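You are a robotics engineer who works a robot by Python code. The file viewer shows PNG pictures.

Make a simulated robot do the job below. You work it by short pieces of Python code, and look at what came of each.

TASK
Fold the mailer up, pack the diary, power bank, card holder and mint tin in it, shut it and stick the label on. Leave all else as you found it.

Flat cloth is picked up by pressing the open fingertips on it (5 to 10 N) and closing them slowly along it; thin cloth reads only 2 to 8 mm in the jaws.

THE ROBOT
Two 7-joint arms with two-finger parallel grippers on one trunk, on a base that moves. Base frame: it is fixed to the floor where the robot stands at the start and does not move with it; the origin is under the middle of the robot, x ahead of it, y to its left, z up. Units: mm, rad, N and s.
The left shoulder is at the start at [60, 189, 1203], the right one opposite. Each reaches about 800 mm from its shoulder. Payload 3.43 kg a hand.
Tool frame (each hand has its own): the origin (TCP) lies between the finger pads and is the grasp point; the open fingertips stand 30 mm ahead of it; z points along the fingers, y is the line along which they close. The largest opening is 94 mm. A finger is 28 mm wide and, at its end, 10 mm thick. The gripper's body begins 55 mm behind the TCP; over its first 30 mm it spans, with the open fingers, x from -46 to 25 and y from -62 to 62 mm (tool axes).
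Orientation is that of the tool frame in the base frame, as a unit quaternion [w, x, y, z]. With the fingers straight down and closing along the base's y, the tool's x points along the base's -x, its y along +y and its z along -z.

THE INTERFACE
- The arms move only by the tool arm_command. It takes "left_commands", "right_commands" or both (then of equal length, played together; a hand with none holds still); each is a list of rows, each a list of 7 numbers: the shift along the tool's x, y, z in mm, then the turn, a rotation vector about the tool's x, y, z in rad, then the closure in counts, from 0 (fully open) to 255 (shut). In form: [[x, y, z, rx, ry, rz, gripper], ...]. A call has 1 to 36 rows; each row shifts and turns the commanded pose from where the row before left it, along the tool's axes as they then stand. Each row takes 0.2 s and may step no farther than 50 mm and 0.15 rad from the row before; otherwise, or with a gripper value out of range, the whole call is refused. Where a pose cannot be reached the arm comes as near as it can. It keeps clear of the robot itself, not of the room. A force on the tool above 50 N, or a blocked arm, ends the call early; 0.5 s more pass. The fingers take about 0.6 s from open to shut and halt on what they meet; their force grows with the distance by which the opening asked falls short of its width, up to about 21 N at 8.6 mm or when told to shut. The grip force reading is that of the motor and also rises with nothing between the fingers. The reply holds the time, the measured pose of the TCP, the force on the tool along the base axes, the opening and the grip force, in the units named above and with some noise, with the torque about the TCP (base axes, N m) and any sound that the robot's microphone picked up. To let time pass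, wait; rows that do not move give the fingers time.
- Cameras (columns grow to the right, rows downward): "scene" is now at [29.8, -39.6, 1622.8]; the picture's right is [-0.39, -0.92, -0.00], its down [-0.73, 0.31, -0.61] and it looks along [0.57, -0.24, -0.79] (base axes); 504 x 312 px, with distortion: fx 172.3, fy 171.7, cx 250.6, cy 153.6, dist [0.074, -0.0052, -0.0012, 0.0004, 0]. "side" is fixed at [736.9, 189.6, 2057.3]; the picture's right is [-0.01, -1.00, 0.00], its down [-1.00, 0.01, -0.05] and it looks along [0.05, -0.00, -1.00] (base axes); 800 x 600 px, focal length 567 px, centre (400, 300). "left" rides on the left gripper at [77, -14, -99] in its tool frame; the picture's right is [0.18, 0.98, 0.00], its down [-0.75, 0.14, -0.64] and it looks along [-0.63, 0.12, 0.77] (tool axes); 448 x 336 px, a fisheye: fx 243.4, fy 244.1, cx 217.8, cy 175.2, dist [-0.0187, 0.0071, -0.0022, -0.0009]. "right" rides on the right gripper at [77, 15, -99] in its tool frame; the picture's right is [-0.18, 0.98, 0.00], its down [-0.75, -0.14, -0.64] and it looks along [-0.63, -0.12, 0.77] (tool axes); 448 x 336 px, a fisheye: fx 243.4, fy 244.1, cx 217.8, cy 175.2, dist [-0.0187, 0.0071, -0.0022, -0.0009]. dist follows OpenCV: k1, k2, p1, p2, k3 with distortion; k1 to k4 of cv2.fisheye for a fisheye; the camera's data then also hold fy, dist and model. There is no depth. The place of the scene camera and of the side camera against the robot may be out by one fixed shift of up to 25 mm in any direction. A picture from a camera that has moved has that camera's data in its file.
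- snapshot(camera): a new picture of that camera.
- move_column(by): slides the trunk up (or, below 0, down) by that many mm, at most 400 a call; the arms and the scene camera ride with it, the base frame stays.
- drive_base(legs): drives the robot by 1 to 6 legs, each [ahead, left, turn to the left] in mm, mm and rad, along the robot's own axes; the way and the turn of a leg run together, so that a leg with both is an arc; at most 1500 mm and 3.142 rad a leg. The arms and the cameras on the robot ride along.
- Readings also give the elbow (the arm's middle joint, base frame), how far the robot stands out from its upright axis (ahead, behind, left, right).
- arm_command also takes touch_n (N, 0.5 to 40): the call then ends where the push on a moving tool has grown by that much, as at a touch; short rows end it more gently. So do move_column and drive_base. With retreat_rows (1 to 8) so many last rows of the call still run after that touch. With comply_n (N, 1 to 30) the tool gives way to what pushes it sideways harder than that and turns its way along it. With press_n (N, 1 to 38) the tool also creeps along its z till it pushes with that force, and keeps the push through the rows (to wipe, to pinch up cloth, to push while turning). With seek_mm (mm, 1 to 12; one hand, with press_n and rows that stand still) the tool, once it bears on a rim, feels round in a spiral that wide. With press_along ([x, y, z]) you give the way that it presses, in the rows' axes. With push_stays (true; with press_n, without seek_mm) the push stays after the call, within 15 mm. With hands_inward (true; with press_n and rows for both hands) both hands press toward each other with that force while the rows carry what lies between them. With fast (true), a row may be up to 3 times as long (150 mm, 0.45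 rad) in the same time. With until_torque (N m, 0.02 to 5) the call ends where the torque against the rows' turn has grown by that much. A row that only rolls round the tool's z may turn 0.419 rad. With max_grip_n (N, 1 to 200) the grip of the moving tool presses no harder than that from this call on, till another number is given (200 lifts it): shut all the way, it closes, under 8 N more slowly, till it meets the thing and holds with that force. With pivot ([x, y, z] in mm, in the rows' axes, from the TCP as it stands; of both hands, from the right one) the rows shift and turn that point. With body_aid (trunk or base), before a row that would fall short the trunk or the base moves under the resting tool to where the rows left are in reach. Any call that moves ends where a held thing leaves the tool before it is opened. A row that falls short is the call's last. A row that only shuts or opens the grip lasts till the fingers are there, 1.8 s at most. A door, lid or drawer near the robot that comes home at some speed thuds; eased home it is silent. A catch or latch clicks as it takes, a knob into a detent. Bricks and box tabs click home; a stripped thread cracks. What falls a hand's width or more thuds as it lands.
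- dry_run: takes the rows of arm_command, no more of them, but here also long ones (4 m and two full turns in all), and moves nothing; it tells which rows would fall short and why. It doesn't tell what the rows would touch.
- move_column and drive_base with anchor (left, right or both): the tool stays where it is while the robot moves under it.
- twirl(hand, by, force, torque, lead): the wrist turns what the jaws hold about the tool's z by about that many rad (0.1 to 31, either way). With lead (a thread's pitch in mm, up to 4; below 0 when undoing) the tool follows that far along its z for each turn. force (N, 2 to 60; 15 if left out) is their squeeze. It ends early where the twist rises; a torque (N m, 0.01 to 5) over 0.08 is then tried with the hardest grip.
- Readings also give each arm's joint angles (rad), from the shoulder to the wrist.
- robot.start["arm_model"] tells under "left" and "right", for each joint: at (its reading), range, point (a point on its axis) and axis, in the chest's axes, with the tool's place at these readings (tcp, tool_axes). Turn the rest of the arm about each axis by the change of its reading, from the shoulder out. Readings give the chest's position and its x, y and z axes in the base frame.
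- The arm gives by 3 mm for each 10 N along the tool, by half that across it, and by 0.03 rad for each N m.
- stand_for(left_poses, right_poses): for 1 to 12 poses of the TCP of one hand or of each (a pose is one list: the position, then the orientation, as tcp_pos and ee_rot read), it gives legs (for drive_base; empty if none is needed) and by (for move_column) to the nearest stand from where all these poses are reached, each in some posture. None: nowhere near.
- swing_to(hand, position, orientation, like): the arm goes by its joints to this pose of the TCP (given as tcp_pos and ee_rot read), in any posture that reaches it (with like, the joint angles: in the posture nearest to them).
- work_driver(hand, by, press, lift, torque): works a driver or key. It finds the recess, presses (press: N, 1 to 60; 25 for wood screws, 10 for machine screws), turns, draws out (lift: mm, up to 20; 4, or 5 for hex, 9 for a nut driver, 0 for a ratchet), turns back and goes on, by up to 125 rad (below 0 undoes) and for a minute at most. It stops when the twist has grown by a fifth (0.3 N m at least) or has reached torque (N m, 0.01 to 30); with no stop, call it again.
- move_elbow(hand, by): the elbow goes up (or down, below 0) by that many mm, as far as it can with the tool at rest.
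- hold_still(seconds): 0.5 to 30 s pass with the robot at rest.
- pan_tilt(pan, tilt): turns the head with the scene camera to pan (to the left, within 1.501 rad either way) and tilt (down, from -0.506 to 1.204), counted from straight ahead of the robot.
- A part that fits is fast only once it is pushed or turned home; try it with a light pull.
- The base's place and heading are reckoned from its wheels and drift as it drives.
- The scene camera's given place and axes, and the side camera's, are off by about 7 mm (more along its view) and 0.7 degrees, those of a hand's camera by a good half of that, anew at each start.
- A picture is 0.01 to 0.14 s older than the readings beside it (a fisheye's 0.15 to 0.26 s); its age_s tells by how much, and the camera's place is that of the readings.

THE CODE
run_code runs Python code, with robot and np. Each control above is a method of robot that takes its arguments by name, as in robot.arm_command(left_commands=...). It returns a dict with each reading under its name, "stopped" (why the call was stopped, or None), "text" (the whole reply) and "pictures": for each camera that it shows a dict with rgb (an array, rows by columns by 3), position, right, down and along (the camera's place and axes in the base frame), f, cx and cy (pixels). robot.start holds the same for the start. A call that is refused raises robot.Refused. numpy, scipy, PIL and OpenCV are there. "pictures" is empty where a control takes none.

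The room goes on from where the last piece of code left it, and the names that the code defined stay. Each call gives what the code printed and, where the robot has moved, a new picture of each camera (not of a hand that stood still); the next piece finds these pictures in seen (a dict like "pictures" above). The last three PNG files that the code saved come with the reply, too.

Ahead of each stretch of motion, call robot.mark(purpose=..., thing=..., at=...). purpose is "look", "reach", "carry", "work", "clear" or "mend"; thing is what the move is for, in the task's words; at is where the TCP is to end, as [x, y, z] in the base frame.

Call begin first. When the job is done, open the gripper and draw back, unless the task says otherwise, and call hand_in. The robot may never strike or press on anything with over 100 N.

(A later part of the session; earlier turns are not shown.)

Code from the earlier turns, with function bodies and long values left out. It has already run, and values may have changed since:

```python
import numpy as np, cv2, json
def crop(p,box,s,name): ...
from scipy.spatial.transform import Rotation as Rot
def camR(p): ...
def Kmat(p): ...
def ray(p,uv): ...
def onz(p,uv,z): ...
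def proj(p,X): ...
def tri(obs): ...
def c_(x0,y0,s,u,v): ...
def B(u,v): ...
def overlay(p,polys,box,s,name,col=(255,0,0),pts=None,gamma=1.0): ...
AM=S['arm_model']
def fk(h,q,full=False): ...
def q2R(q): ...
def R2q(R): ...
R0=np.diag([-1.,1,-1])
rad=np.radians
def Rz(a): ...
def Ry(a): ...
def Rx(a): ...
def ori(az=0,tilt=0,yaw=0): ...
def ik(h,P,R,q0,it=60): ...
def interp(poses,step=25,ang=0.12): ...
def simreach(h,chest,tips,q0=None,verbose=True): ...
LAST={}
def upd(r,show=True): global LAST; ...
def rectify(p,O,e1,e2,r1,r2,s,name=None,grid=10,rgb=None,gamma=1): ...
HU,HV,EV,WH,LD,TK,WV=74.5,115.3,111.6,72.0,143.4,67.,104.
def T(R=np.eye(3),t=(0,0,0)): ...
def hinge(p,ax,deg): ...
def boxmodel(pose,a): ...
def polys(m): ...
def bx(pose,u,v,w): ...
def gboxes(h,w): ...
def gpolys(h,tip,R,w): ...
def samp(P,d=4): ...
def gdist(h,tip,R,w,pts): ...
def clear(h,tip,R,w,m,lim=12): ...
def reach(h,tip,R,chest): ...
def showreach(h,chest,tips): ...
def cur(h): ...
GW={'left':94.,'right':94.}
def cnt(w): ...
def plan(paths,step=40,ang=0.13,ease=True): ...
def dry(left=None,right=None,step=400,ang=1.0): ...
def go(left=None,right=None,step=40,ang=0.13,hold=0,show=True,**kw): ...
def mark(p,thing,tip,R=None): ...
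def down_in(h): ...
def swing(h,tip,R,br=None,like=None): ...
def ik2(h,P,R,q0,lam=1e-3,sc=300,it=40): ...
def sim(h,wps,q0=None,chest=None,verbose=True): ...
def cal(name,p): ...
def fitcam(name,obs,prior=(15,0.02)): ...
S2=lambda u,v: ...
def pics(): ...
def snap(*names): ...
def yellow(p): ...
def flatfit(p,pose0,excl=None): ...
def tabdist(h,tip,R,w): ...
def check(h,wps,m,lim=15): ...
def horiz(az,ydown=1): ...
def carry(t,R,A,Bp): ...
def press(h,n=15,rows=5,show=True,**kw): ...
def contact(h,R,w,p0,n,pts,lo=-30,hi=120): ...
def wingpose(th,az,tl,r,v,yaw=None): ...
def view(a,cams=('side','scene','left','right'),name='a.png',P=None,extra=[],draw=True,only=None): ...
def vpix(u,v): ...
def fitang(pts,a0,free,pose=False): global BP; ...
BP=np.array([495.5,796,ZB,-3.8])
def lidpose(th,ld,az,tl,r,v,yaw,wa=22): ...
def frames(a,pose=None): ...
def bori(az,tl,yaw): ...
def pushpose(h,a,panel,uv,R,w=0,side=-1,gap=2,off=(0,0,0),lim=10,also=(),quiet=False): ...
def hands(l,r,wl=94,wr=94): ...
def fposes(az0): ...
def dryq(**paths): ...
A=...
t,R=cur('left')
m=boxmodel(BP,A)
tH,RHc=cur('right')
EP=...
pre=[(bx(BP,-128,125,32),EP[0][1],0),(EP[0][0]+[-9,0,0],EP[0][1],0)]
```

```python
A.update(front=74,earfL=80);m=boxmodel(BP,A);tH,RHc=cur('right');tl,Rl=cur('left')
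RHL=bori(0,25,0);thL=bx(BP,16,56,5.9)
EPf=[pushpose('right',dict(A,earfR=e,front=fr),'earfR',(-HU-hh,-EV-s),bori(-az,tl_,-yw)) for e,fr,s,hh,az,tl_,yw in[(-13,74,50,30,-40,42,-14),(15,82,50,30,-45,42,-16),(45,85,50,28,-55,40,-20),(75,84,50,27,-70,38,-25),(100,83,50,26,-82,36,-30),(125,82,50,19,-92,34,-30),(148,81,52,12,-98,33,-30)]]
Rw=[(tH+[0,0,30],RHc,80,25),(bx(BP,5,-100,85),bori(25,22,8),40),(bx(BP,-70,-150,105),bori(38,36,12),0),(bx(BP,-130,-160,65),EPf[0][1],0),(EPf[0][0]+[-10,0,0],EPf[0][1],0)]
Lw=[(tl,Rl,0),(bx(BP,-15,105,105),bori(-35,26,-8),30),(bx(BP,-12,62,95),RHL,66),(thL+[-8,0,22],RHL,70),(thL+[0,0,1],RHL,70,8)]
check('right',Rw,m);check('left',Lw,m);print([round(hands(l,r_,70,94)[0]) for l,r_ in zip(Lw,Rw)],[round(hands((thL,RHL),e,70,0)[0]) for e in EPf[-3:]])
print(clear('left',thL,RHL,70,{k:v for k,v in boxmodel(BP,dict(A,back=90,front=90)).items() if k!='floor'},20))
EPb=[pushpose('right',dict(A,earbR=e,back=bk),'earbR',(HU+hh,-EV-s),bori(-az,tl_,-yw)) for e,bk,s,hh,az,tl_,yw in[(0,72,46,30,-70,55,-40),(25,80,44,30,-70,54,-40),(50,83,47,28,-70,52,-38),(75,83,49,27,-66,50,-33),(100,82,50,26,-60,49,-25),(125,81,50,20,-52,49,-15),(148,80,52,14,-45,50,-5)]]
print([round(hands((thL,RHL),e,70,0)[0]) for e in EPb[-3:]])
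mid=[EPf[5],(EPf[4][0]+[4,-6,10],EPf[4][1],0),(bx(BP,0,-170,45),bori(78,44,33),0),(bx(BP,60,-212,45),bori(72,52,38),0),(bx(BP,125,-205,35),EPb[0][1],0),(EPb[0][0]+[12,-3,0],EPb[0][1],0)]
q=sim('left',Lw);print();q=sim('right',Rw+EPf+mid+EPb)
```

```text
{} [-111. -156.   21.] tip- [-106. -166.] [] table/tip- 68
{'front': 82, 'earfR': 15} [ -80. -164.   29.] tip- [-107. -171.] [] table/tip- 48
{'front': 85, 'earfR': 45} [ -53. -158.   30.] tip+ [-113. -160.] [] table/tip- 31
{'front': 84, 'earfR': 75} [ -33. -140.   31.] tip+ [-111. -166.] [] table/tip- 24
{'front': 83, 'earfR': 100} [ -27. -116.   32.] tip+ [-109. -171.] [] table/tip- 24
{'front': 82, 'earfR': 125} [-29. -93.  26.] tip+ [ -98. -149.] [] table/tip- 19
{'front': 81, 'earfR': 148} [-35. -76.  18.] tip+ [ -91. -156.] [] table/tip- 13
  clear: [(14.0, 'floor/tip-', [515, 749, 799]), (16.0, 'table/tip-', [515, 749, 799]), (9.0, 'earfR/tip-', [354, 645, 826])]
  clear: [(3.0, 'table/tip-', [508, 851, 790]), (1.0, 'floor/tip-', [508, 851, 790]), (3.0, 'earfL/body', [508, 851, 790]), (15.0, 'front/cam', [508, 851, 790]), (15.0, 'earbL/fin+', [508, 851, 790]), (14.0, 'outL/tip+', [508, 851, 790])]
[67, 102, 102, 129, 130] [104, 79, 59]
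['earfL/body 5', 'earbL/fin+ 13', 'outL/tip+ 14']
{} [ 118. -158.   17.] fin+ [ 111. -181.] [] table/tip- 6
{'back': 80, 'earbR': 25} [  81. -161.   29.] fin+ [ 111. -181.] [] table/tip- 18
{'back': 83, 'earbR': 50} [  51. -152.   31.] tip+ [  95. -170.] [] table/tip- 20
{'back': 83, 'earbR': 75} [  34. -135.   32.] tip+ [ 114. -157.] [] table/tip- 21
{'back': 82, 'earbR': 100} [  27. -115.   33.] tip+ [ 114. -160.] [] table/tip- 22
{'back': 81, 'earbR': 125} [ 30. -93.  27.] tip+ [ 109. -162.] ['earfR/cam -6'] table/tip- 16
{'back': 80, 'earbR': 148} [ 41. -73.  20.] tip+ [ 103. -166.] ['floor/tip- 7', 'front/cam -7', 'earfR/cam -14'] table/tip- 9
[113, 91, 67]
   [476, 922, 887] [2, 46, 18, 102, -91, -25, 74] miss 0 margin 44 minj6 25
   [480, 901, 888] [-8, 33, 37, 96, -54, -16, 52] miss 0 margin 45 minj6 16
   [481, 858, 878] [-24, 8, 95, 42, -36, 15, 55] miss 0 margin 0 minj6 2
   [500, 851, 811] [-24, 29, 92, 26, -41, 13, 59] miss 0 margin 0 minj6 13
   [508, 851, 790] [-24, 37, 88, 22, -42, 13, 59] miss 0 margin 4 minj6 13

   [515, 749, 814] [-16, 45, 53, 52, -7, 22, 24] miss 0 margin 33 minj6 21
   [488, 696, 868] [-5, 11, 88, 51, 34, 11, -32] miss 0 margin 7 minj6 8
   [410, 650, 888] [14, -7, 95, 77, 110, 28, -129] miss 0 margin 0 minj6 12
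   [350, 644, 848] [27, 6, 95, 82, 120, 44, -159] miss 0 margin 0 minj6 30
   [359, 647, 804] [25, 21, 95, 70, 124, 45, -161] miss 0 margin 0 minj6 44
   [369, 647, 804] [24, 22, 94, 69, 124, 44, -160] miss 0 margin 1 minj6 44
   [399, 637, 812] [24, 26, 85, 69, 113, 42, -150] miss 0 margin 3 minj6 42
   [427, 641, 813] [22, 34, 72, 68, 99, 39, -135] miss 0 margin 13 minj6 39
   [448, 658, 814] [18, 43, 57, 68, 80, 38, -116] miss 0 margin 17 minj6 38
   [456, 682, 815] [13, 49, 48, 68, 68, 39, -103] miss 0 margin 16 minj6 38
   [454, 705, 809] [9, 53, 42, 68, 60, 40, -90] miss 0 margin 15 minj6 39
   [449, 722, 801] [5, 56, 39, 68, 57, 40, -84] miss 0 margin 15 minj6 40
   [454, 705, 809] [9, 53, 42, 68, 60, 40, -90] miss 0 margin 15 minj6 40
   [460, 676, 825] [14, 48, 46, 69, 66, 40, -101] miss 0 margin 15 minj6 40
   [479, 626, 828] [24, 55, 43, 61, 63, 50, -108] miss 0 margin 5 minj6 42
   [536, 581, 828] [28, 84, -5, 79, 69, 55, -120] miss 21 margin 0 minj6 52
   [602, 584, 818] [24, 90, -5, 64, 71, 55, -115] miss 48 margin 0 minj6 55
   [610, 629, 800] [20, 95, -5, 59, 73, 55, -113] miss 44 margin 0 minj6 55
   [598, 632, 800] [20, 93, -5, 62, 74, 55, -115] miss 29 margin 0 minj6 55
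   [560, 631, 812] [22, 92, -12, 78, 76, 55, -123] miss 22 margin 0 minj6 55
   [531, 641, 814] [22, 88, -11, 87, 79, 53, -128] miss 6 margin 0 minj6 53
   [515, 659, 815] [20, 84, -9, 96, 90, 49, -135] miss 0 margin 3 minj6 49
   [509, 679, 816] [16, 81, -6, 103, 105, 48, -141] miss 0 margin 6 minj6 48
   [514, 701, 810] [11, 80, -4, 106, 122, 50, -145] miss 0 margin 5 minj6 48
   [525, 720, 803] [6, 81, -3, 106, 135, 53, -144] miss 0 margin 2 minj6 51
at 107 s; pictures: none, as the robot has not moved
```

```python
EPb=[pushpose('right',dict(A,earbR=e,back=bk,earfR=80),'earbR',(HU+hh,-EV-s),bori(-az,tl_,-yw)) for e,bk,s,hh,az,tl_,yw in[(0,72,46,34,-70,55,-45),(25,80,44,31,-70,54,-45),(50,83,47,28,-70,52,-45),(75,83,49,27,-68,51,-48),(100,82,50,26,-66,50,-52),(125,81,50,20,-62,50,-56),(147,80,52,16,-60,50,-60)]]
def swingcheck(h,qa,tip,R,br,w,m):
    ch=np.array(LAST['chest position']);qb=rad(reach(h,tip,R,ch)[br][2]);o=[]
    for f in np.linspace(0,1,9):
        P,Rr=fk(h,qa+(qb-qa)*f);t=P+30*Rr[:,2]+ch;o.append((np.round(Rz(BP[3]).T@(t-BP[:3])).astype(int).tolist(),clear(h,t,Rr,w,m,20)))
    print(np.round(np.degrees(qb)),o);return qb
Rw=[(tH+[0,0,30],RHc,70,25),(bx(BP,-5,-95,125),bori(0,14,0),0)]
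check('right',Rw,m);qa=sim('right',Rw)
tpre=bx(BP,-135,-160,75)
qb=swingcheck('right',qa,tpre,EPf[0][1],'out',0,m)
mid=[EPf[5],(EPf[4][0]+[4,-6,10],EPf[4][1],0),(bx(BP,0,-175,45),bori(76,44,36),0),(bx(BP,60,-212,45),bori(70,52,42),0),(bx(BP,125,-205,38),EPb[0][1],0),(EPb[0][0]+[12,-3,0],EPb[0][1],0)]
q=sim('right',[(EPf[0][0]+[-10,0,0],EPf[0][1])]+EPf[::2]+mid+EPb[::2],q0=qb)
```

```text
{'earfR': 80} [ 118. -158.   22.] fin+ [ 114. -181.] [] table/tip- 10
{'back': 80, 'earfR': 80, 'earbR': 25} [  80. -160.   31.] fin+ [ 111. -181.] [] table/tip- 19
{'back': 83, 'earfR': 80, 'earbR': 50} [  50. -151.   31.] tip+ [  95. -170.] [] table/tip- 20
{'back': 83, 'earfR': 80, 'earbR': 75} [  34. -137.   32.] tip+ [ 115. -160.] [] table/tip- 21
{'back': 82, 'earfR': 80, 'earbR': 100} [  27. -116.   33.] tip+ [ 112. -166.] [] table/tip- 23
{'back': 81, 'earfR': 80, 'earbR': 125} [ 31. -92.  27.] tip- [ 107. -153.] ['earfR/body 7'] table/tip- 18
{'back': 80, 'earfR': 80, 'earbR': 147} [ 39. -75.  23.] tip- [ 104. -160.] ['earfR/body -8'] table/tip- 14
  clear: [(14.0, 'floor/tip-', [515, 749, 799]), (16.0, 'table/tip-', [515, 749, 799])]
   [515, 749, 814] [-16, 45, 53, 52, -7, 22, 24] miss 0 margin 33 minj6 21
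   [478, 701, 908] [-11, 16, 63, 72, -12, 17, 26] miss 0 margin 32 minj6 17
[ 27.  53.  29. 128. -44. -61.  -6.] [([-5, -95, 125], []), ([-9, -126, 101], []), ([-20, -150, 81], []), ([-37, -167, 65], []), ([-57, -177, 53], []), ([-79, -180, 48], ['earfR/tip+ 6']), ([-101, -176, 50], ['earfR/tip+ -2']), ([-120, -169, 59], ['earfR/tip+ 11']), ([-135, -160, 76], [])]
   [359, 647, 804] [25, 64, 29, 117, -42, -62, -5] miss 0 margin 20 minj6 61
   [369, 647, 804] [24, 64, 28, 117, -42, -61, -3] miss 0 margin 30 minj6 61
   [427, 641, 813] [22, 64, 15, 110, -64, -43, 22] miss 0 margin 31 minj6 43
   [456, 682, 815] [13, 71, 1, 101, -101, -37, 64] miss 0 margin 27 minj6 36
   [449, 722, 801] [5, 75, -3, 96, -116, -37, 87] miss 0 margin 23 minj6 36
   [454, 705, 809] [9, 74, -2, 98, -111, -37, 79] miss 0 margin 24 minj6 37
   [460, 676, 825] [14, 70, 0, 101, -104, -37, 66] miss 0 margin 25 minj6 37
   [479, 621, 828] [24, 75, -1, 94, -109, -47, 57] miss 0 margin 25 minj6 39
   [536, 581, 828] [29, 86, -6, 76, -112, -58, 56] miss 0 margin 20 minj6 48
   [602, 584, 821] [26, 102, -13, 50, -116, -66, 71] miss 0 margin 13 minj6 59
   [610, 628, 805] [21, 103, -12, 51, -112, -62, 70] miss 0 margin 14 minj6 62
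   [598, 631, 805] [21, 99, -10, 57, -110, -60, 65] miss 0 margin 15 minj6 60
   [530, 642, 814] [22, 84, -3, 83, -101, -53, 45] miss 0 margin 17 minj6 53
   [509, 678, 816] [17, 77, 3, 93, -86, -49, 23] miss 0 margin 24 minj6 49
   [523, 719, 806] [10, 77, 6, 93, -70, -49, 5] miss 0 margin 29 minj6 48
at 107 s; pictures: none, as the robot has not moved
```

```python
EPb=[pushpose('right',dict(A,earbR=e,back=bk),'earbR',(HU+hh,-EV-s),bori(-az,tl_,-yw)) for e,bk,s,hh,az,tl_,yw in[(0,72,46,34,-70,55,-45),(25,80,44,31,-70,54,-45),(50,83,47,28,-70,52,-48),(75,83,49,27,-68,51,-52),(100,82,50,26,-66,50,-58),(125,81,50,20,-62,49,-62),(147,80,52,16,-60,48,-64)]]
tpre=bx(BP,62,-225,70)
qb=swingcheck('right',qa,tpre,EPb[0][1],'out',0,m)
RHL=bori(0,23,0);thL=bx(BP,17,53,5.5)
Lw=[(bx(BP,-15,100,105),bori(-35,26,-8),35),(bx(BP,-8,58,90),RHL,68),(thL+[-6,0,20],RHL,70),(thL+[0,0,4],RHL,70,10),(thL+[0,0,0.5],RHL,70,4)]
check('left',Lw,m)
```

```text
{} [ 118. -158.   22.] fin+ [ 114. -181.] [] table/tip- 10
{'back': 80, 'earbR': 25} [  80. -160.   31.] fin+ [ 111. -181.] [] table/tip- 19
{'back': 83, 'earbR': 50} [  50. -151.   31.] tip+ [ 116. -153.] [] table/tip- 20
{'back': 83, 'earbR': 75} [  34. -138.   32.] tip+ [ 114. -160.] [] table/tip- 22
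{'back': 82, 'earbR': 100} [  27. -116.   33.] tip+ [ 112. -168.] [] table/tip- 23
{'back': 81, 'earbR': 125} [ 31. -92.  27.] tip- [ 107. -154.] [] table/tip- 19
{'back': 80, 'earbR': 147} [ 39. -75.  23.] tip- [ 103. -162.] [] table/tip+ 14
[  31.   70.   28.   52. -115.  -64.   59.] [([-5, -95, 125], []), ([59, -121, 126], ['tuck/body 19', 'wingR/tip- 19']), ([110, -142, 129], ['lid/body 5', 'tuck/body -6', 'wingR/fin- -7']), ([145, -158, 130], ['lid/body 16', 'wingR/fin+ -4']), ([164, -170, 127], ['wingR/body -4']), ([164, -181, 119], ['wingR/body 3']), ([146, -192, 105], []), ([112, -207, 89], []), ([62, -225, 71], [])]
  clear: [(3.0, 'table/tip-', [509, 848, 789]), (1.0, 'floor/tip-', [509, 848, 789]), (6.0, 'earfL/body', [509, 848, 789])]
at 107 s; pictures: none, as the robot has not moved
```

```python
def family(h,tip,R,br):
    ch=np.array(LAST['chest position']);lim=np.degrees(np.array(AM[h]['range']));sg=1 if h=='left' else -1
    Wr=np.array(tip)-235*R[:,2]-ch-np.array([58.6,190.4 if sg>0 else -187.2,0]);a1=np.degrees(np.arctan2(Wr[1],Wr[0]));rho=np.hypot(*Wr[:2]);out=[]
    for phi in np.arange(40,230,2):
        e=np.array([rho,Wr[2]])-272.8*np.array([np.sin(rad(phi-7.4)),np.cos(rad(phi-7.4))]);d=np.linalg.norm(e);c=(d*d-158.6**2-162.6**2)/(2*158.6*162.6)
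        if abs(c)>1: continue
        b=np.arccos(c);j2=np.degrees(np.arctan2(e[0],e[1])-np.arctan2(162.6*np.sin(b),158.6+162.6*np.cos(b)));j3=np.degrees(b)-12.2;j4=phi-j2-j3
        x,y,z=Rot.from_matrix((Rz(a1)@Ry(phi-180)).T@R@R0.T).as_euler('ZYZ',degrees=True)
        if br=='out': x,y,z=x+180,-y,z+180
        wr=lambda t:(t+180)%360-180
        q=np.array([sg*a1,j2,j3,j4,sg*wr(x),y,sg*wr(z)])
        if np.minimum(q-lim[:,0],lim[:,1]-q).min()>0: out.append(rad(q))
    return out
def swingall(h,qa,tip,R,br,w,m):
    ch=np.array(LAST['chest position']);Fm=family(h,tip,R,br);pts=np.concatenate([samp(v,8) for k,v in m.items() if not k.startswith('slot')])
    for qb in [Fm[i] for i in np.linspace(0,len(Fm)-1,4).astype(int)]:
        ds=[]
        for f in np.linspace(0,1,11):
            P,Rr=fk(h,qa+(qb-qa)*f);ds.append(gdist(h,P+30*Rr[:,2]+ch,Rr,w,pts)[0])
        print(np.round(np.degrees(qb)).astype(int),np.round(ds).astype(int))
Rw=[(tH+[0,0,30],RHc,70,25),(bx(BP,-20,-100,120),bori(0,14,0),20),(bx(BP,-45,-150,135),bori(10,16,10),0)]
check('right',Rw,m);qa=sim('right',Rw)
tpre=bx(BP,-30,-225,110);Rpre=bori(62,50,38)
swingall('right',qa,tpre,Rpre,'out',0,m)
```

```text
clear: [(14.0, 'floor/tip-', [515, 749, 799]), (16.0, 'table/tip-', [515, 749, 799])]
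   [515, 749, 814] [-16, 45, 53, 52, -7, 22, 24] miss 0 margin 33 minj6 21
   [463, 697, 903] [-11, 13, 65, 74, -14, 14, 27] miss 0 margin 30 minj6 14
   [435, 649, 918] [-2, 5, 66, 86, 12, 7, -17] miss 0 margin 23 minj6 7
[  36   21   92   35 -117  -59   62] [77 83 55 44 46 49 47 47 58 85 92]
[  36   27   75   54 -113  -56   53] [77 89 66 54 53 53 54 56 67 90 92]
[  36   37   53   74 -107  -53   44] [77 94 75 64 62 62 63 66 77 96 93]
[  36   63    3  109 -100  -51   32] [ 77  96  80  71  69  71  73  76  85 100  93]
at 107 s; pictures: none, as the robot has not moved
```

```python
mark('reach','mailer back right ear',EPb[0][0],EPb[0][1])
r=go(right=Rw,show=False)
r=swing('right',tpre,Rpre,'out')
mark('reach','mailer: hold the floor panel down',thL,RHL)
pre=[(bx(BP,40,-220,75),bori(68,53,42),0),(bx(BP,100,-215,48),EPb[0][1],0),(bx(BP,132,-195,32),EPb[0][1],0),(EPb[0][0]+[12,-6,2],EPb[0][1],0),(EPb[0][0]+[9,-3,1],EPb[0][1],0)]
check('right',pre,m);q=sim('right',pre+EPb[::3])
r=go(left=Lw,right=pre,show=False)
r=press('left',24,rows=6)
PP=view(A,only=('ear','floor','front','back'))
```

```text
t 111.8 stopped: None
left tip [476.7 920.1 887. ] dir [0.21, -0.42, -0.88] F [-0.2, 0.6, 0.5] T [0.01, -0.02, -0.02] w 0.0 gf 16.8 q [2, 46, 19, 103, -91, -26, 74]
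right tip [445.3 573.4 892.2] dir [0.4, 0.65, -0.65] F [-0.3, -0.1, 0.3] T [-0.03, -0.06, 0.02] w 0.0 gf 15.0 q [36, 47, 32, 91, -103, -51, 36]
  clear: [(11.0, 'table/tip-', [607, 628, 806]), (11.0, 'earbR/fin+', [607, 628, 806])]
   [516, 574, 858] [31, 66, 22, 71, -111, -58, 52] miss 0 margin 48 minj6 52
   [576, 575, 831] [28, 85, 10, 50, -115, -64, 64] miss 0 margin 36 minj6 59
   [609, 593, 815] [24, 96, 3, 38, -116, -66, 73] miss 0 margin 29 minj6 65
   [610, 625, 807] [21, 94, 6, 41, -112, -62, 70] miss 0 margin 30 minj6 62
   [607, 628, 806] [21, 93, 7, 42, -112, -62, 69] miss 0 margin 33 minj6 62
   [598, 631, 805] [21, 90, 10, 45, -110, -61, 66] miss 0 margin 36 minj6 61
   [515, 656, 815] [20, 66, 29, 70, -97, -51, 34] miss 0 margin 38 minj6 51
   [523, 719, 806] [9, 60, 40, 71, -75, -45, 9] miss 0 margin 55 minj6 45
t 116.4 stopped: None
left tip [508.  848.1 788.4] dir [0.4, -0.02, -0.92] F [-2.4, 4.0, 22.4] T [-0.01, 0.15, -0.05] w 69.5 gf 0.0 q [-24, 38, 81, 30, -41, 12, 59]
right tip [607.  628.2 806.7] dir [0.33, 0.75, -0.57] F [-0.5, -0.4, -0.3] T [-0.03, -0.01, 0.02] w 0.0 gf 14.7 q [21, 91, 8, 44, -111, -61, 68]
  > left joints allow a turn about the tool's z of: [5.934, -1.571]
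at 116 s; pictures: scene, right, left, side, a.png
```

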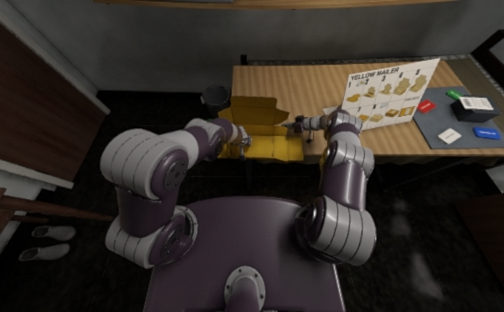

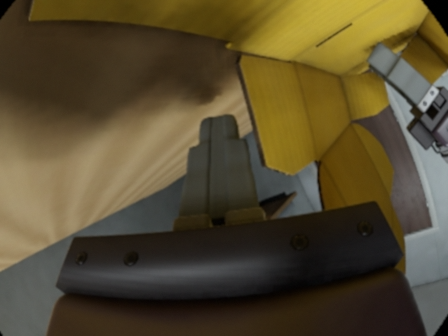

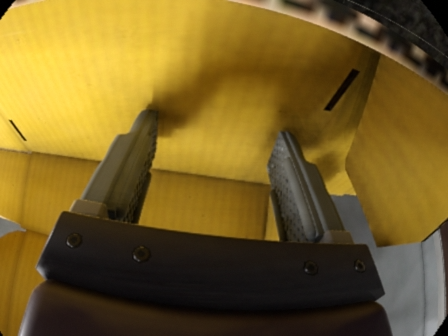

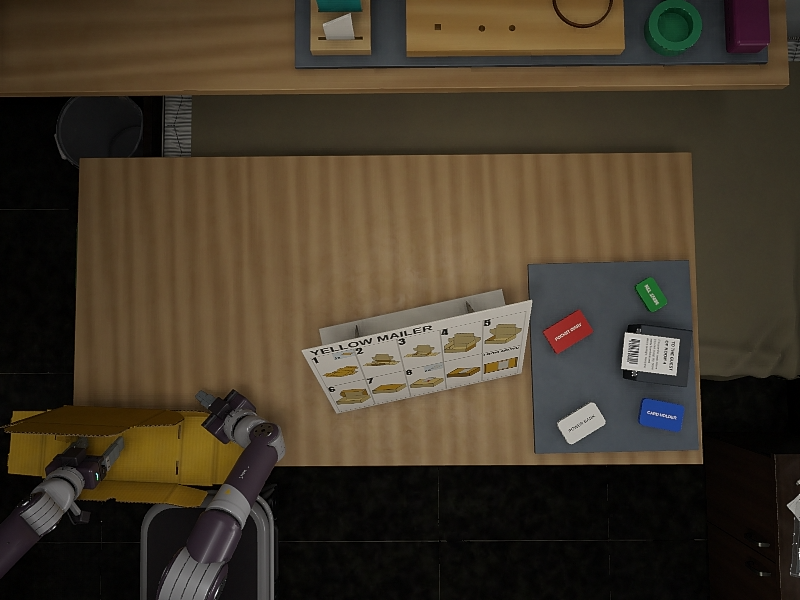

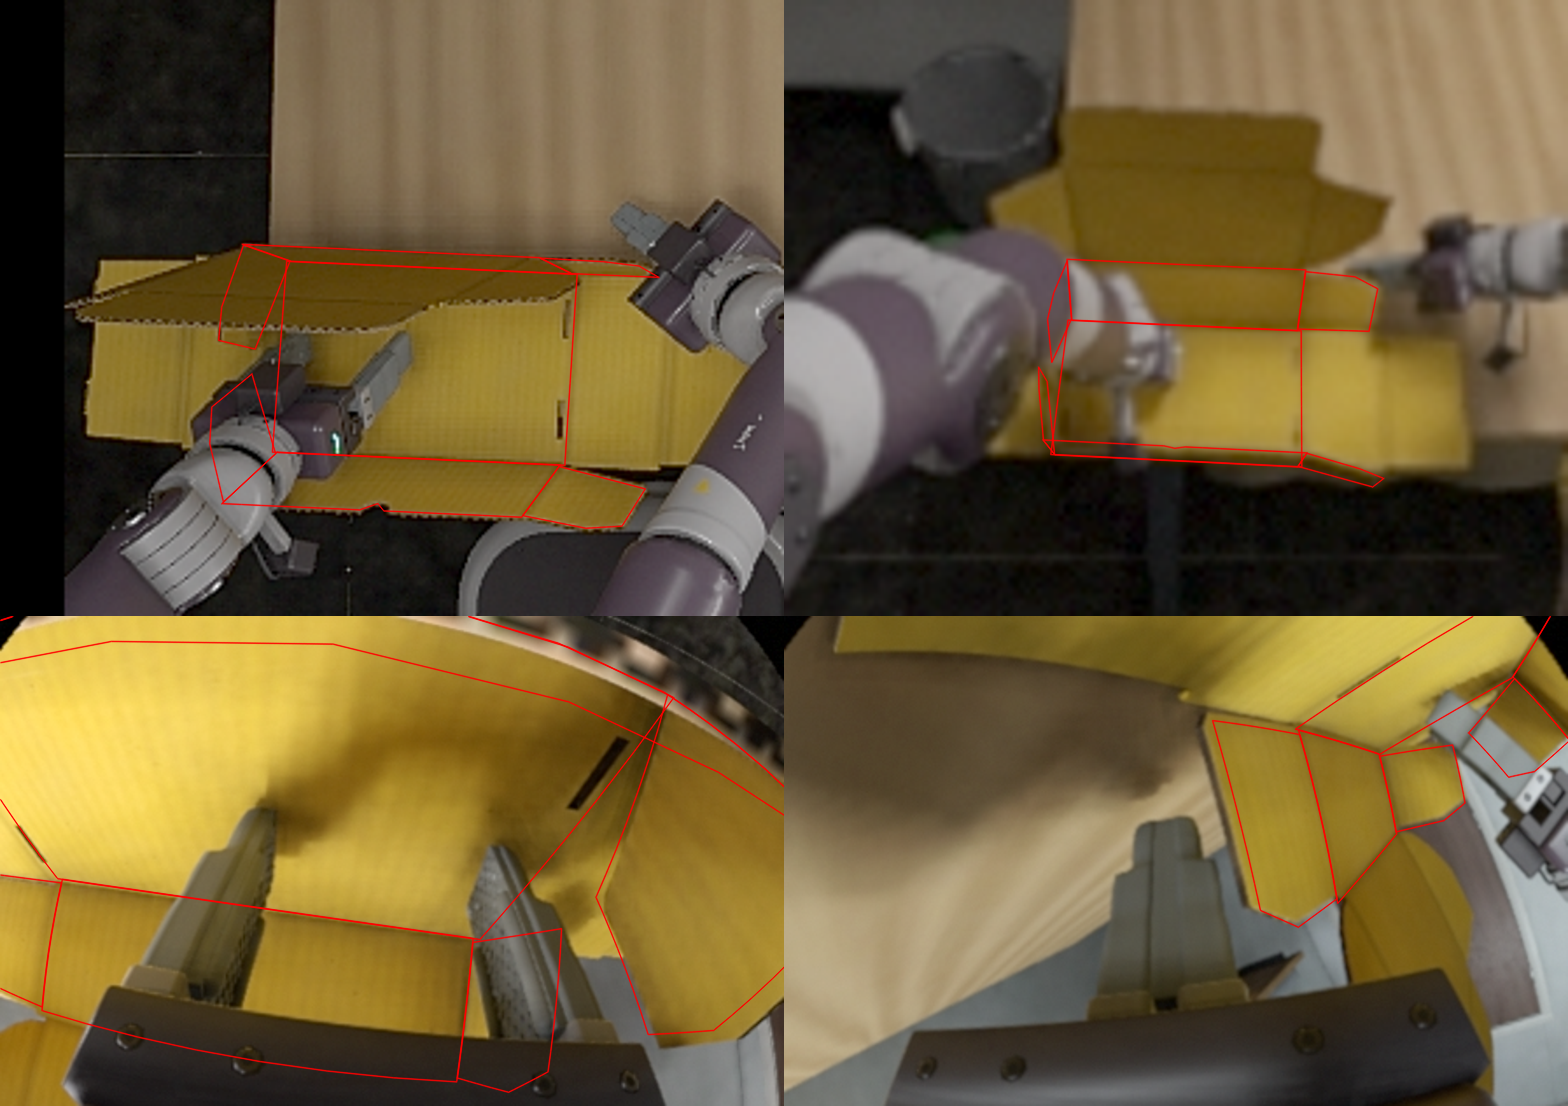

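```python
mark('work','mailer: fold the back right ear in',EPb[-1][0],EPb[-1][1])
r=go(right=EPb[1:],step=9,ang=0.09,hold=4,show=False)
print(r['right_force'],r['stopped'])
m=boxmodel(BP,dict(A,earbR=80))
mid=[(EPb[5][0]+[-2,-2,0],EPb[5][1],0,18),(EPb[4][0]+[-4,-6,0],EPb[4][1],0,18),(bx(BP,5,-160,40),bori(62,48,48),0),(bx(BP,-55,-208,50),bori(52,45,30),0),(bx(BP,-120,-200,40),EPf[0][1],0),(EPf[0][0]+[-12,-4,2],EPf[0][1],0)]
check('right',mid[2:],m)
mark('reach','mailer front right ear',EPf[0][0],EPf[0][1])
r=go(right=mid,show=False)
mark('work','mailer: fold the front right ear in',EPf[-1][0],EPf[-1][1])
EPf[-1]=pushpose('right',dict(A,earfR=147,front=80),'earfR',(-HU-14,-EV-52),bori(98,33,30))
r=go(right=EPf[1:],step=9,ang=0.09,hold=4,show=False)
print(r['right_force'],r['stopped'])
mark('clear','mailer front right ear',bx(BP,-60,-190,40),bori(55,45,25))
r=go(right=[(EPf[5][0]+[2,-2,-2],EPf[5][1],0,18),(EPf[4][0]+[3,-6,-2],EPf[4][1],0,18),(bx(BP,-30,-160,35),bori(68,40,28),0),(bx(BP,-70,-200,40),bori(50,48,25),0)],hold=1)
PP=view(dict(A,earfR=80,earbR=80),only=('ear','floor','front','back'))
```

```text
[0.2, -1.1, 1.2] None
  clear: [(15.0, 'floor/tip+', [518, 707, 808]), (-7.0, 'earbR/fin-', [518, 707, 808]), (17.0, 'table/tip+', [518, 707, 808]), (7.0, 'earfR/tip-', [357, 629, 811])]
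{'front': 80, 'earfR': 147} [-35. -77.  21.] tip+ [ -93. -156.] [] table/tip- 16
[0.6, -0.2, 0.8] None
t 132.9 stopped: None
left tip [508.1 847.9 788.5] dir [0.4, -0.02, -0.92] F [-2.9, 3.3, 23.2] T [0.02, 0.08, -0.02] w 69.5 gf 0.1 q [-24, 38, 81, 30, -41, 12, 59]
right tip [407.3 601.8 821.8] dir [0.51, 0.54, -0.67] F [0.0, -0.6, 0.7] T [0.01, 0.01, 0.02] w 0.0 gf 14.1 q [35, 50, 45, 93, -74, -50, 15]
  > right joints allow a turn about the tool's z of: [2.793, -3.665]
at 133 s; pictures: scene, right, side, a.png
```

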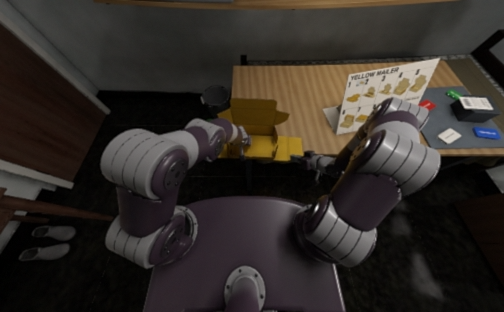

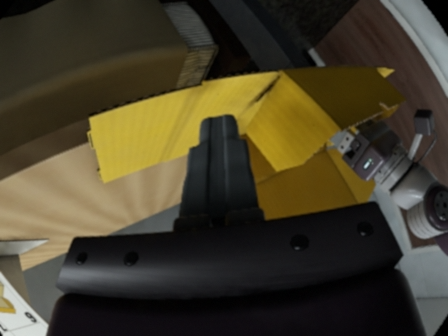

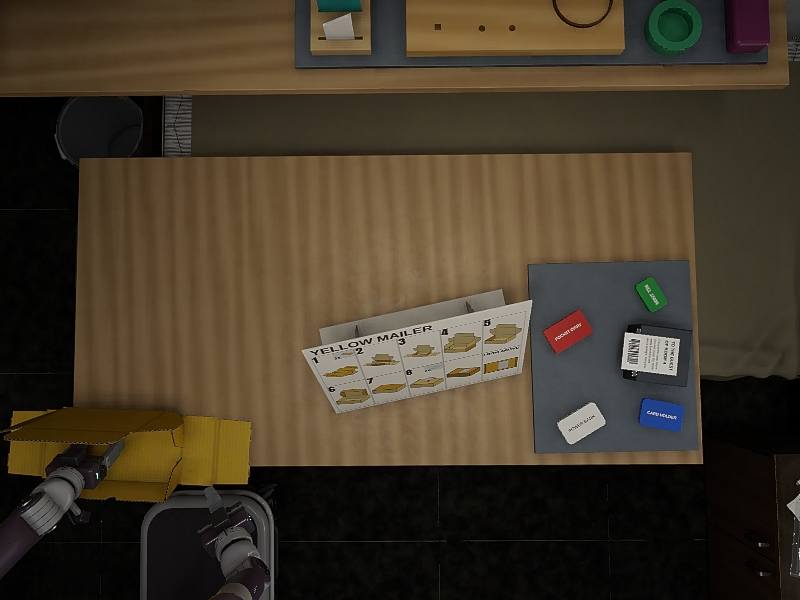

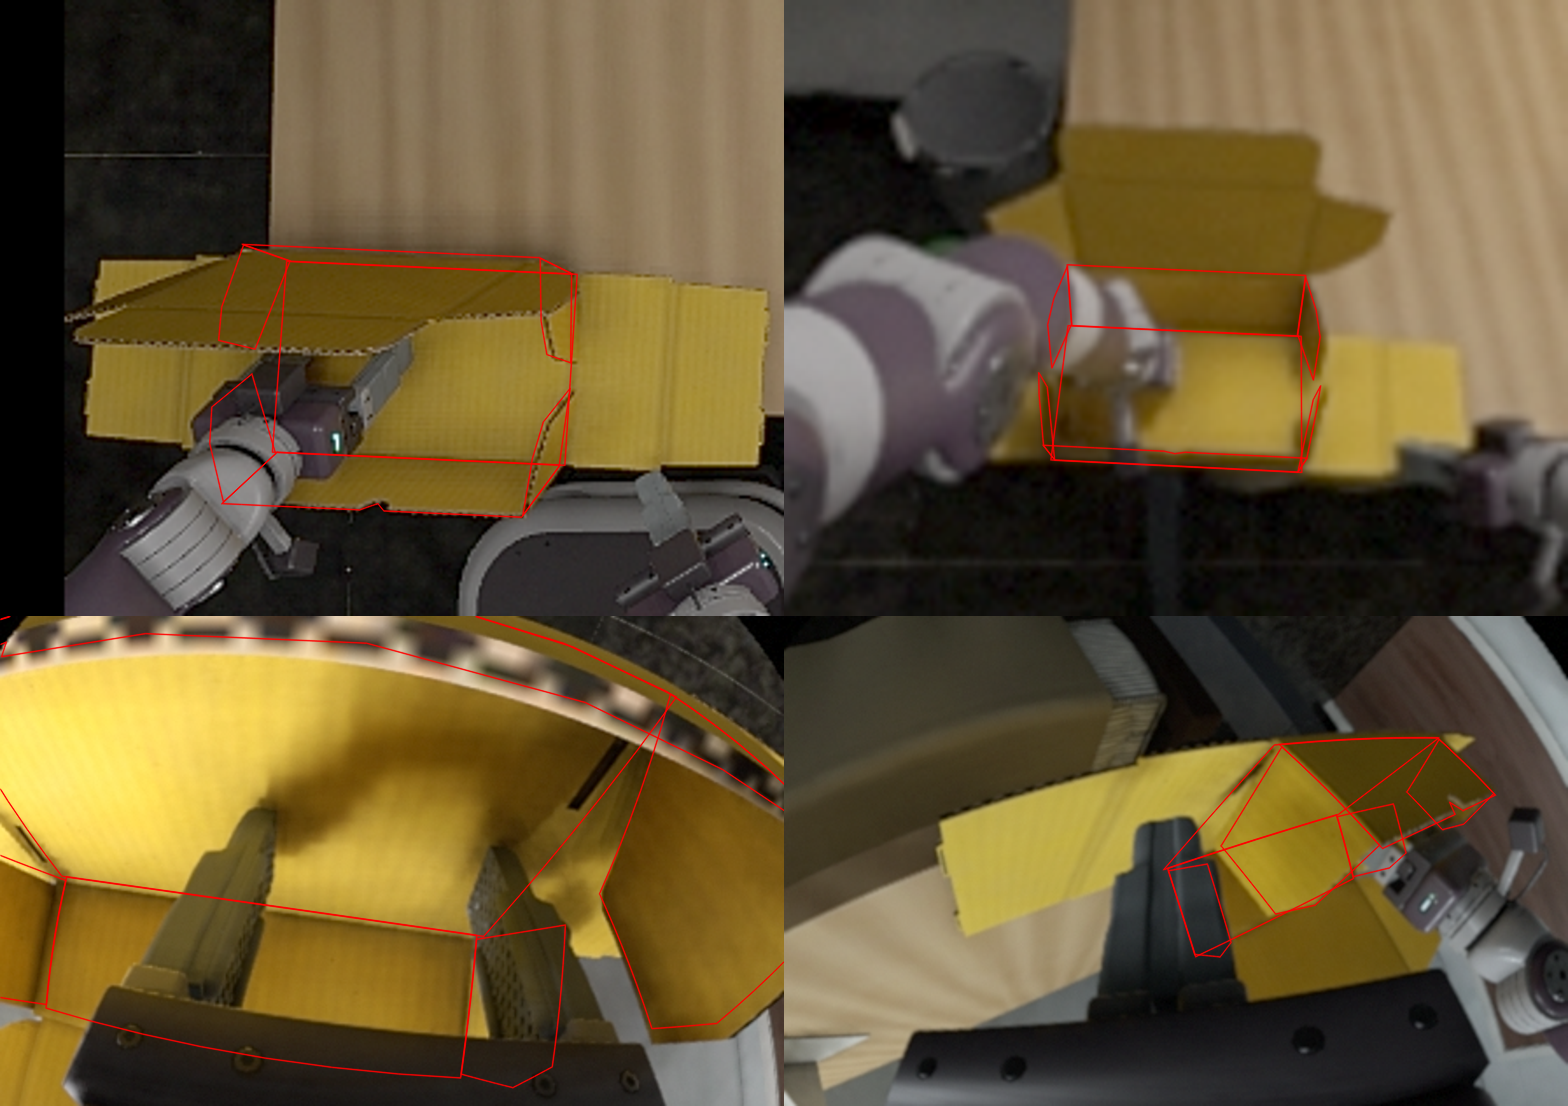

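```python
A.update(front=76,back=75,earfR=79,earbR=79,earfL=80,earbL=82);m=boxmodel(BP,A)
def rori(s,phi,gam): return Rz(BP[3])@Rx(-s*gam)@Ry(-phi)@R0      # s=+1 left side, -1 right side
def rollpose(s,out,roll,u,r,phi,gam,wg,base=None,quiet=False):
    h='left' if s>0 else 'right';n='L' if s>0 else 'R';a=dict(A if base is None else base);a.update({'out'+n:out,'roll'+n:roll})
    if out>=85: a.update({'earf'+n:90,'earb'+n:90})
    if roll>100: a.update(front=88,back=88)
    R=rori(s,phi,gam);F,mm=frames(a);Rr,t=F['in'+n];pin=samp(mm['in'+n],2.5);pout=samp(mm['out'+n],2.5)
    def place(w):
        p0=Rr@[u,s*(193.7+r),0]+t-R@np.array([0,-s*(w/2+5),0]);nn=-Rr[:,2];d=0;key='+' if s<0 else '-'
        def dist(tp):
            q=(pin-(tp-30*R[:,2]))@R;bb=gboxes(h,w);return min(np.linalg.norm(np.maximum(np.maximum(np.array(bb[k][0])-q,q-np.array(bb[k][1])),0),axis=1).min() for k in (['tip'+key,'fin'+key] if w>5 else ['tip+','fin+','tip-','fin-']))
        while dist(p0+d*nn)<1.5 and d<120: d+=.5
        return p0+d*nn
    if wg is None:
        for wg in np.arange(94,5,-1.):
            tp=place(wg);c=[tp+R@np.array([x,s*wg/2,z]) for x in(-14,14) for z in(0,-60)]
            if min(s*(Rz(BP[3]).T@(k-BP[:3]))[1] for k in c)<HV+2.5: break
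    tp=place(wg)
    if not quiet: print(out,roll,np.round(Rz(BP[3]).T@(tp-BP[:3])),'w',wg,clear(h,tp,R,wg,mm,8),tabdist(h,tp,R,wg))
    return (tp,R,float(wg))
RP=[rollpose(-1,*a) for a in[(0,0,-54,36,54,20,0),(15,3,-54,36,54,24,0),(30,6,-52,36,52,30,0),(45,8,-48,37,48,36,0),(60,8,-38,38,42,42,10),(75,8,-22,39,34,42,30),(88,10,-10,40,28,40,50),
 (90,30,-5,40,26,38,56),(90,55,-3,41,25,35,58),(90,80,0,42,25,31,None),(90,100,3,42,25,25,None),(90,120,6,44,25,17,None),(90,140,9,48,25,9,None),(90,155,11,54,25,4,None),(90,168,13,58,25,1,None)]]
tl,Rl=cur('left');print([round(hands((tl,Rl),e,70,e[2])[0]) for e in RP[7:]])
pre=[(bx(BP,-100,-228,18),bori(25,53,8),0),(RP[0][0]+[-34,-3,4],RP[0][1],0),(RP[0][0]+[-2,0,-4],RP[0][1],0,18)]
check('right',pre[:2],m);q=sim('right',pre+RP)
```

```text
0 0 [ -54. -234.  -34.] w 0 ['inR/fin+ 2'] table/tip- 15
15 3 [ -54. -239.    1.] w 0 ['inR/fin+ 2'] table/tip- 18
30 6 [ -52. -230.   39.] w 0 ['inR/fin+ 2'] table/tip- 39
45 8 [ -48. -207.   75.] w 0 ['inR/fin+ 2'] table/tip- 67
60 8 [ -38. -185.   93.] w 10 ['inR/tip+ 2'] table/tip- 79
75 8 [ -22. -165.  100.] w 30 ['inR/tip+ 2'] table/tip- 79
88 10 [ -10. -145.  100.] w 50 ['inR/tip+ 2'] table/tip- 75
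90 30 [  -5. -128.   97.] w 56 ['inR/tip+ 2'] table/tip- 71
90 55 [  -3. -111.   88.] w 58 ['inR/tip+ 2'] table/tip- 63
90 80 [  0. -98.  77.] w 52.0 ['earfR/tip- 8', 'outR/tip- 2', 'inR/tip+ 2'] table/tip- 56
90 100 [  3. -96.  65.] w 52.0 ['earfR/tip- 8', 'outR/tip- 2', 'inR/tip+ 2'] table/tip- 47
90 120 [  6. -96.  53.] w 49.0 ['earfR/tip- 6', 'earbR/tip- 7', 'outR/tip- 2', 'inR/tip+ 2'] table/tip- 39
90 140 [  9. -98.  39.] w 42.0 ['earfR/tip- 6', 'earbR/tip- 7', 'outR/tip- 2', 'inR/tip+ 2'] table/tip- 31
90 155 [  11. -101.   27.] w 34.0 ['earfR/tip- 7', 'earbR/tip- 6', 'outR/tip- 2', 'inR/tip+ 2'] table/tip- 21
90 168 [  13. -106.   18.] w 22.0 ['earfR/tip- 6', 'earbR/tip- 5', 'outR/tip- 2', 'inR/tip+ 2'] table/tip- 14
[85, 67, 55, 53, 54, 49, 45, 46]
  clear: [(48.0, 'table/tip+', [387, 562, 753]), (14.0, 'inR/tip+', [384, 565, 765])]
   [376, 574, 801] [42, 53, 59, 91, -52, -65, -5] miss 0 margin 36 minj6 51
   [387, 562, 753] [38, 67, 59, 80, -40, -75, 5] miss 0 margin 36 minj6 67
   [419, 565, 745] [31, 68, 56, 77, -36, -73, 10] miss 0 margin 37 minj6 73
   [421, 565, 749] [31, 67, 56, 77, -35, -73, 10] miss 0 margin 39 minj6 73
   [421, 560, 784] [34, 60, 56, 84, -41, -72, 13] miss 0 margin 39 minj6 72
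   [424, 569, 822] [35, 53, 55, 91, -46, -70, 21] miss 0 margin 39 minj6 70
   [429, 592, 858] [32, 46, 52, 98, -50, -67, 30] miss 0 margin 41 minj6 67
   [440, 614, 876] [30, 44, 47, 100, -57, -62, 42] miss 0 margin 44 minj6 62
   [457, 633, 883] [25, 43, 41, 100, -64, -54, 54] miss 0 margin 46 minj6 54
   [471, 652, 883] [20, 43, 36, 100, -68, -47, 63] miss 0 margin 47 minj6 47
   [477, 669, 880] [16, 43, 35, 99, -67, -44, 65] miss 0 margin 48 minj6 44
   [480, 685, 871] [11, 43, 36, 98, -62, -41, 63] miss 0 margin 48 minj6 41
   [483, 698, 860] [7, 43, 37, 97, -55, -37, 59] miss 0 margin 49 minj6 37
   [486, 700, 848] [3, 42, 39, 95, -46, -32, 53] miss 0 margin 51 minj6 32
   [489, 700, 836] [-2, 41, 42, 91, -32, -25, 42] miss 0 margin 53 minj6 25
   [492, 698, 822] [-7, 40, 47, 85, -12, -18, 25] miss 0 margin 48 minj6 18
   [494, 694, 810] [-9, 42, 48, 82, 6, -17, 8] miss 0 margin 47 minj6 17
   [496, 689, 801] [-10, 44, 46, 81, 16, -17, -3] miss 0 margin 48 minj6 17
at 133 s; pictures: none, as the robot has not moved
```

```python
mark('reach','mailer right side flap',RP[0][0],RP[0][1])
r=go(right=pre,show=False)
mark('work','mailer: raise the right side wall',RP[6][0],RP[6][1])
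r=go(right=RP[1:7],step=11,ang=0.08,hold=2)
PP=view(dict(A,outR=88,rollR=10,earfR=88,earbR=88),only=('earfR','earbR','outR','inR','front','back'))
```

```text
t 139.7 stopped: stopped in row 22 (left hand): the force on the tool passed its limit at 74 N (the readings are from after the stop); the commanded pose is now the measured one
left tip [510.8 849.4 788.3] dir [0.4, -0.02, -0.92] F [-1.0, 0.2, 2.5] T [0.01, -0.01, 0.09] w 69.9 gf 0.8 q [-24, 37, 83, 29, -42, 12, 61]
right tip [468.8 642.9 881.9] dir [0.54, 0.52, -0.67] F [0.0, 0.3, 1.5] T [0.06, -0.03, -0.04] w 50.1 gf 0.1 q [21, 42, 38, 100, -65, -48, 58]
  > right joints allow a turn about the tool's z of: [2.094, -4.538]
  > stops so far: 1, the hardest at 74 N
  > stopped in row 22 (left hand): the force on the tool passed its limit at 74 N (the readings are from after the stop); the commanded pose is now the measured one
at 140 s; hardest force stop 74 N; pictures: scene, right, side, a.png
```

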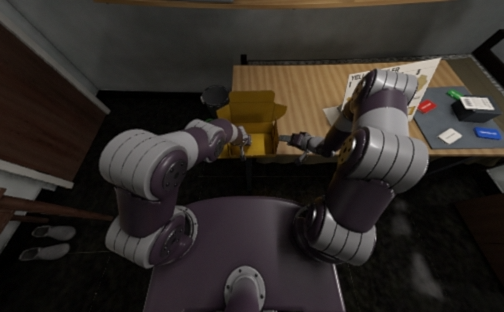

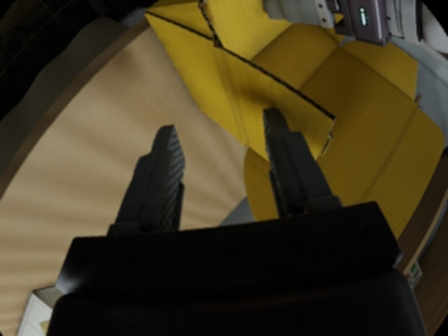

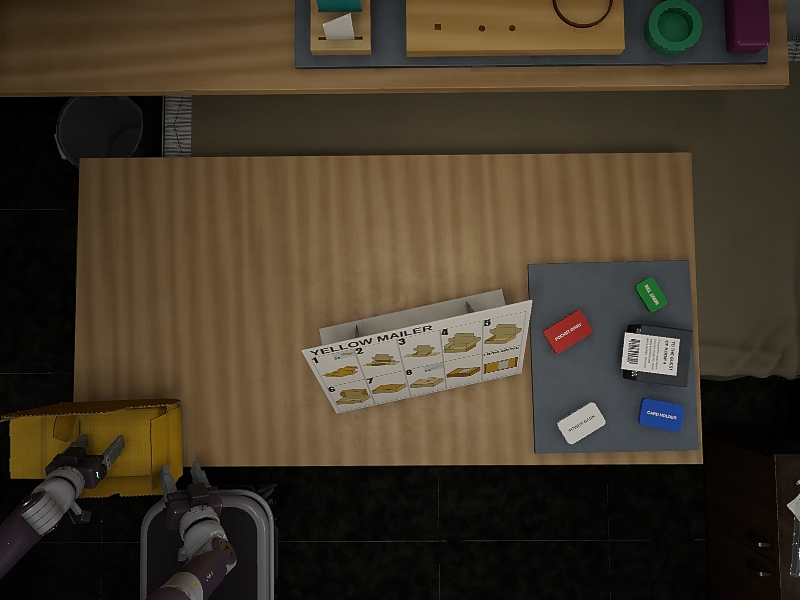

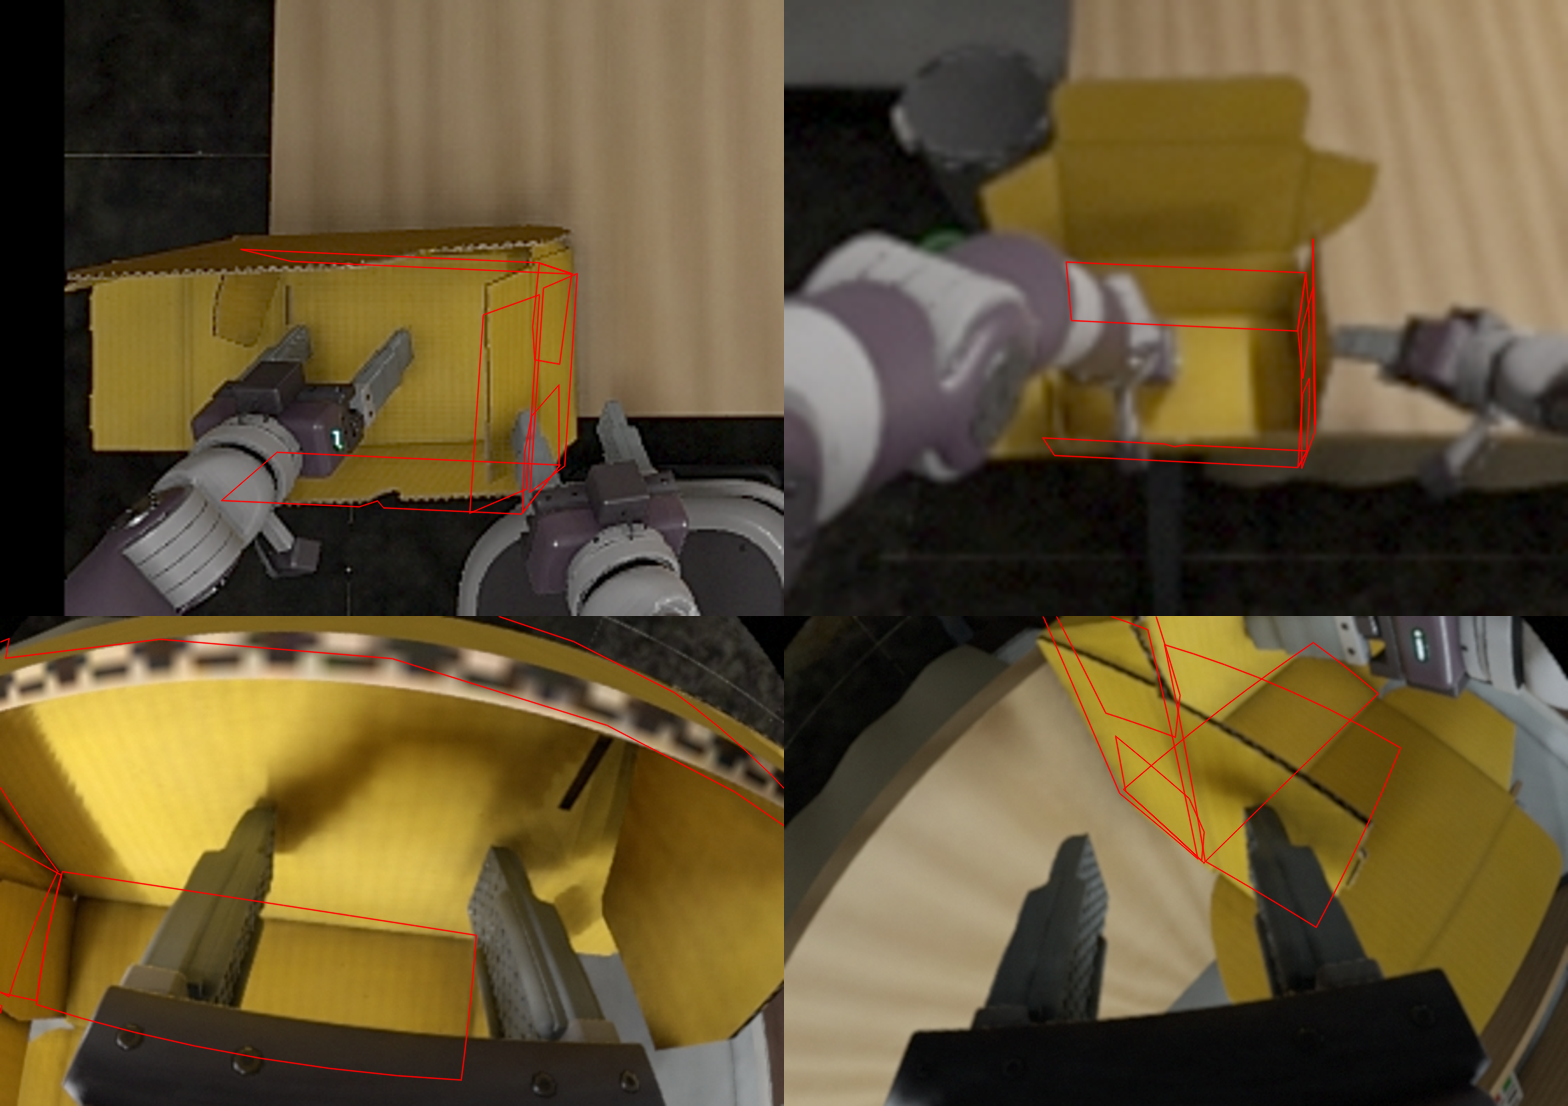

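```python
GW['right']=50.
_=view(A,P=PP,draw=False)
crop((255*(PP['side']['rgb']/255.)**.6).astype(np.uint8),(130,390,215,510),8,'b.png')
```

```text
at 140 s; pictures: a.png, b.png
```

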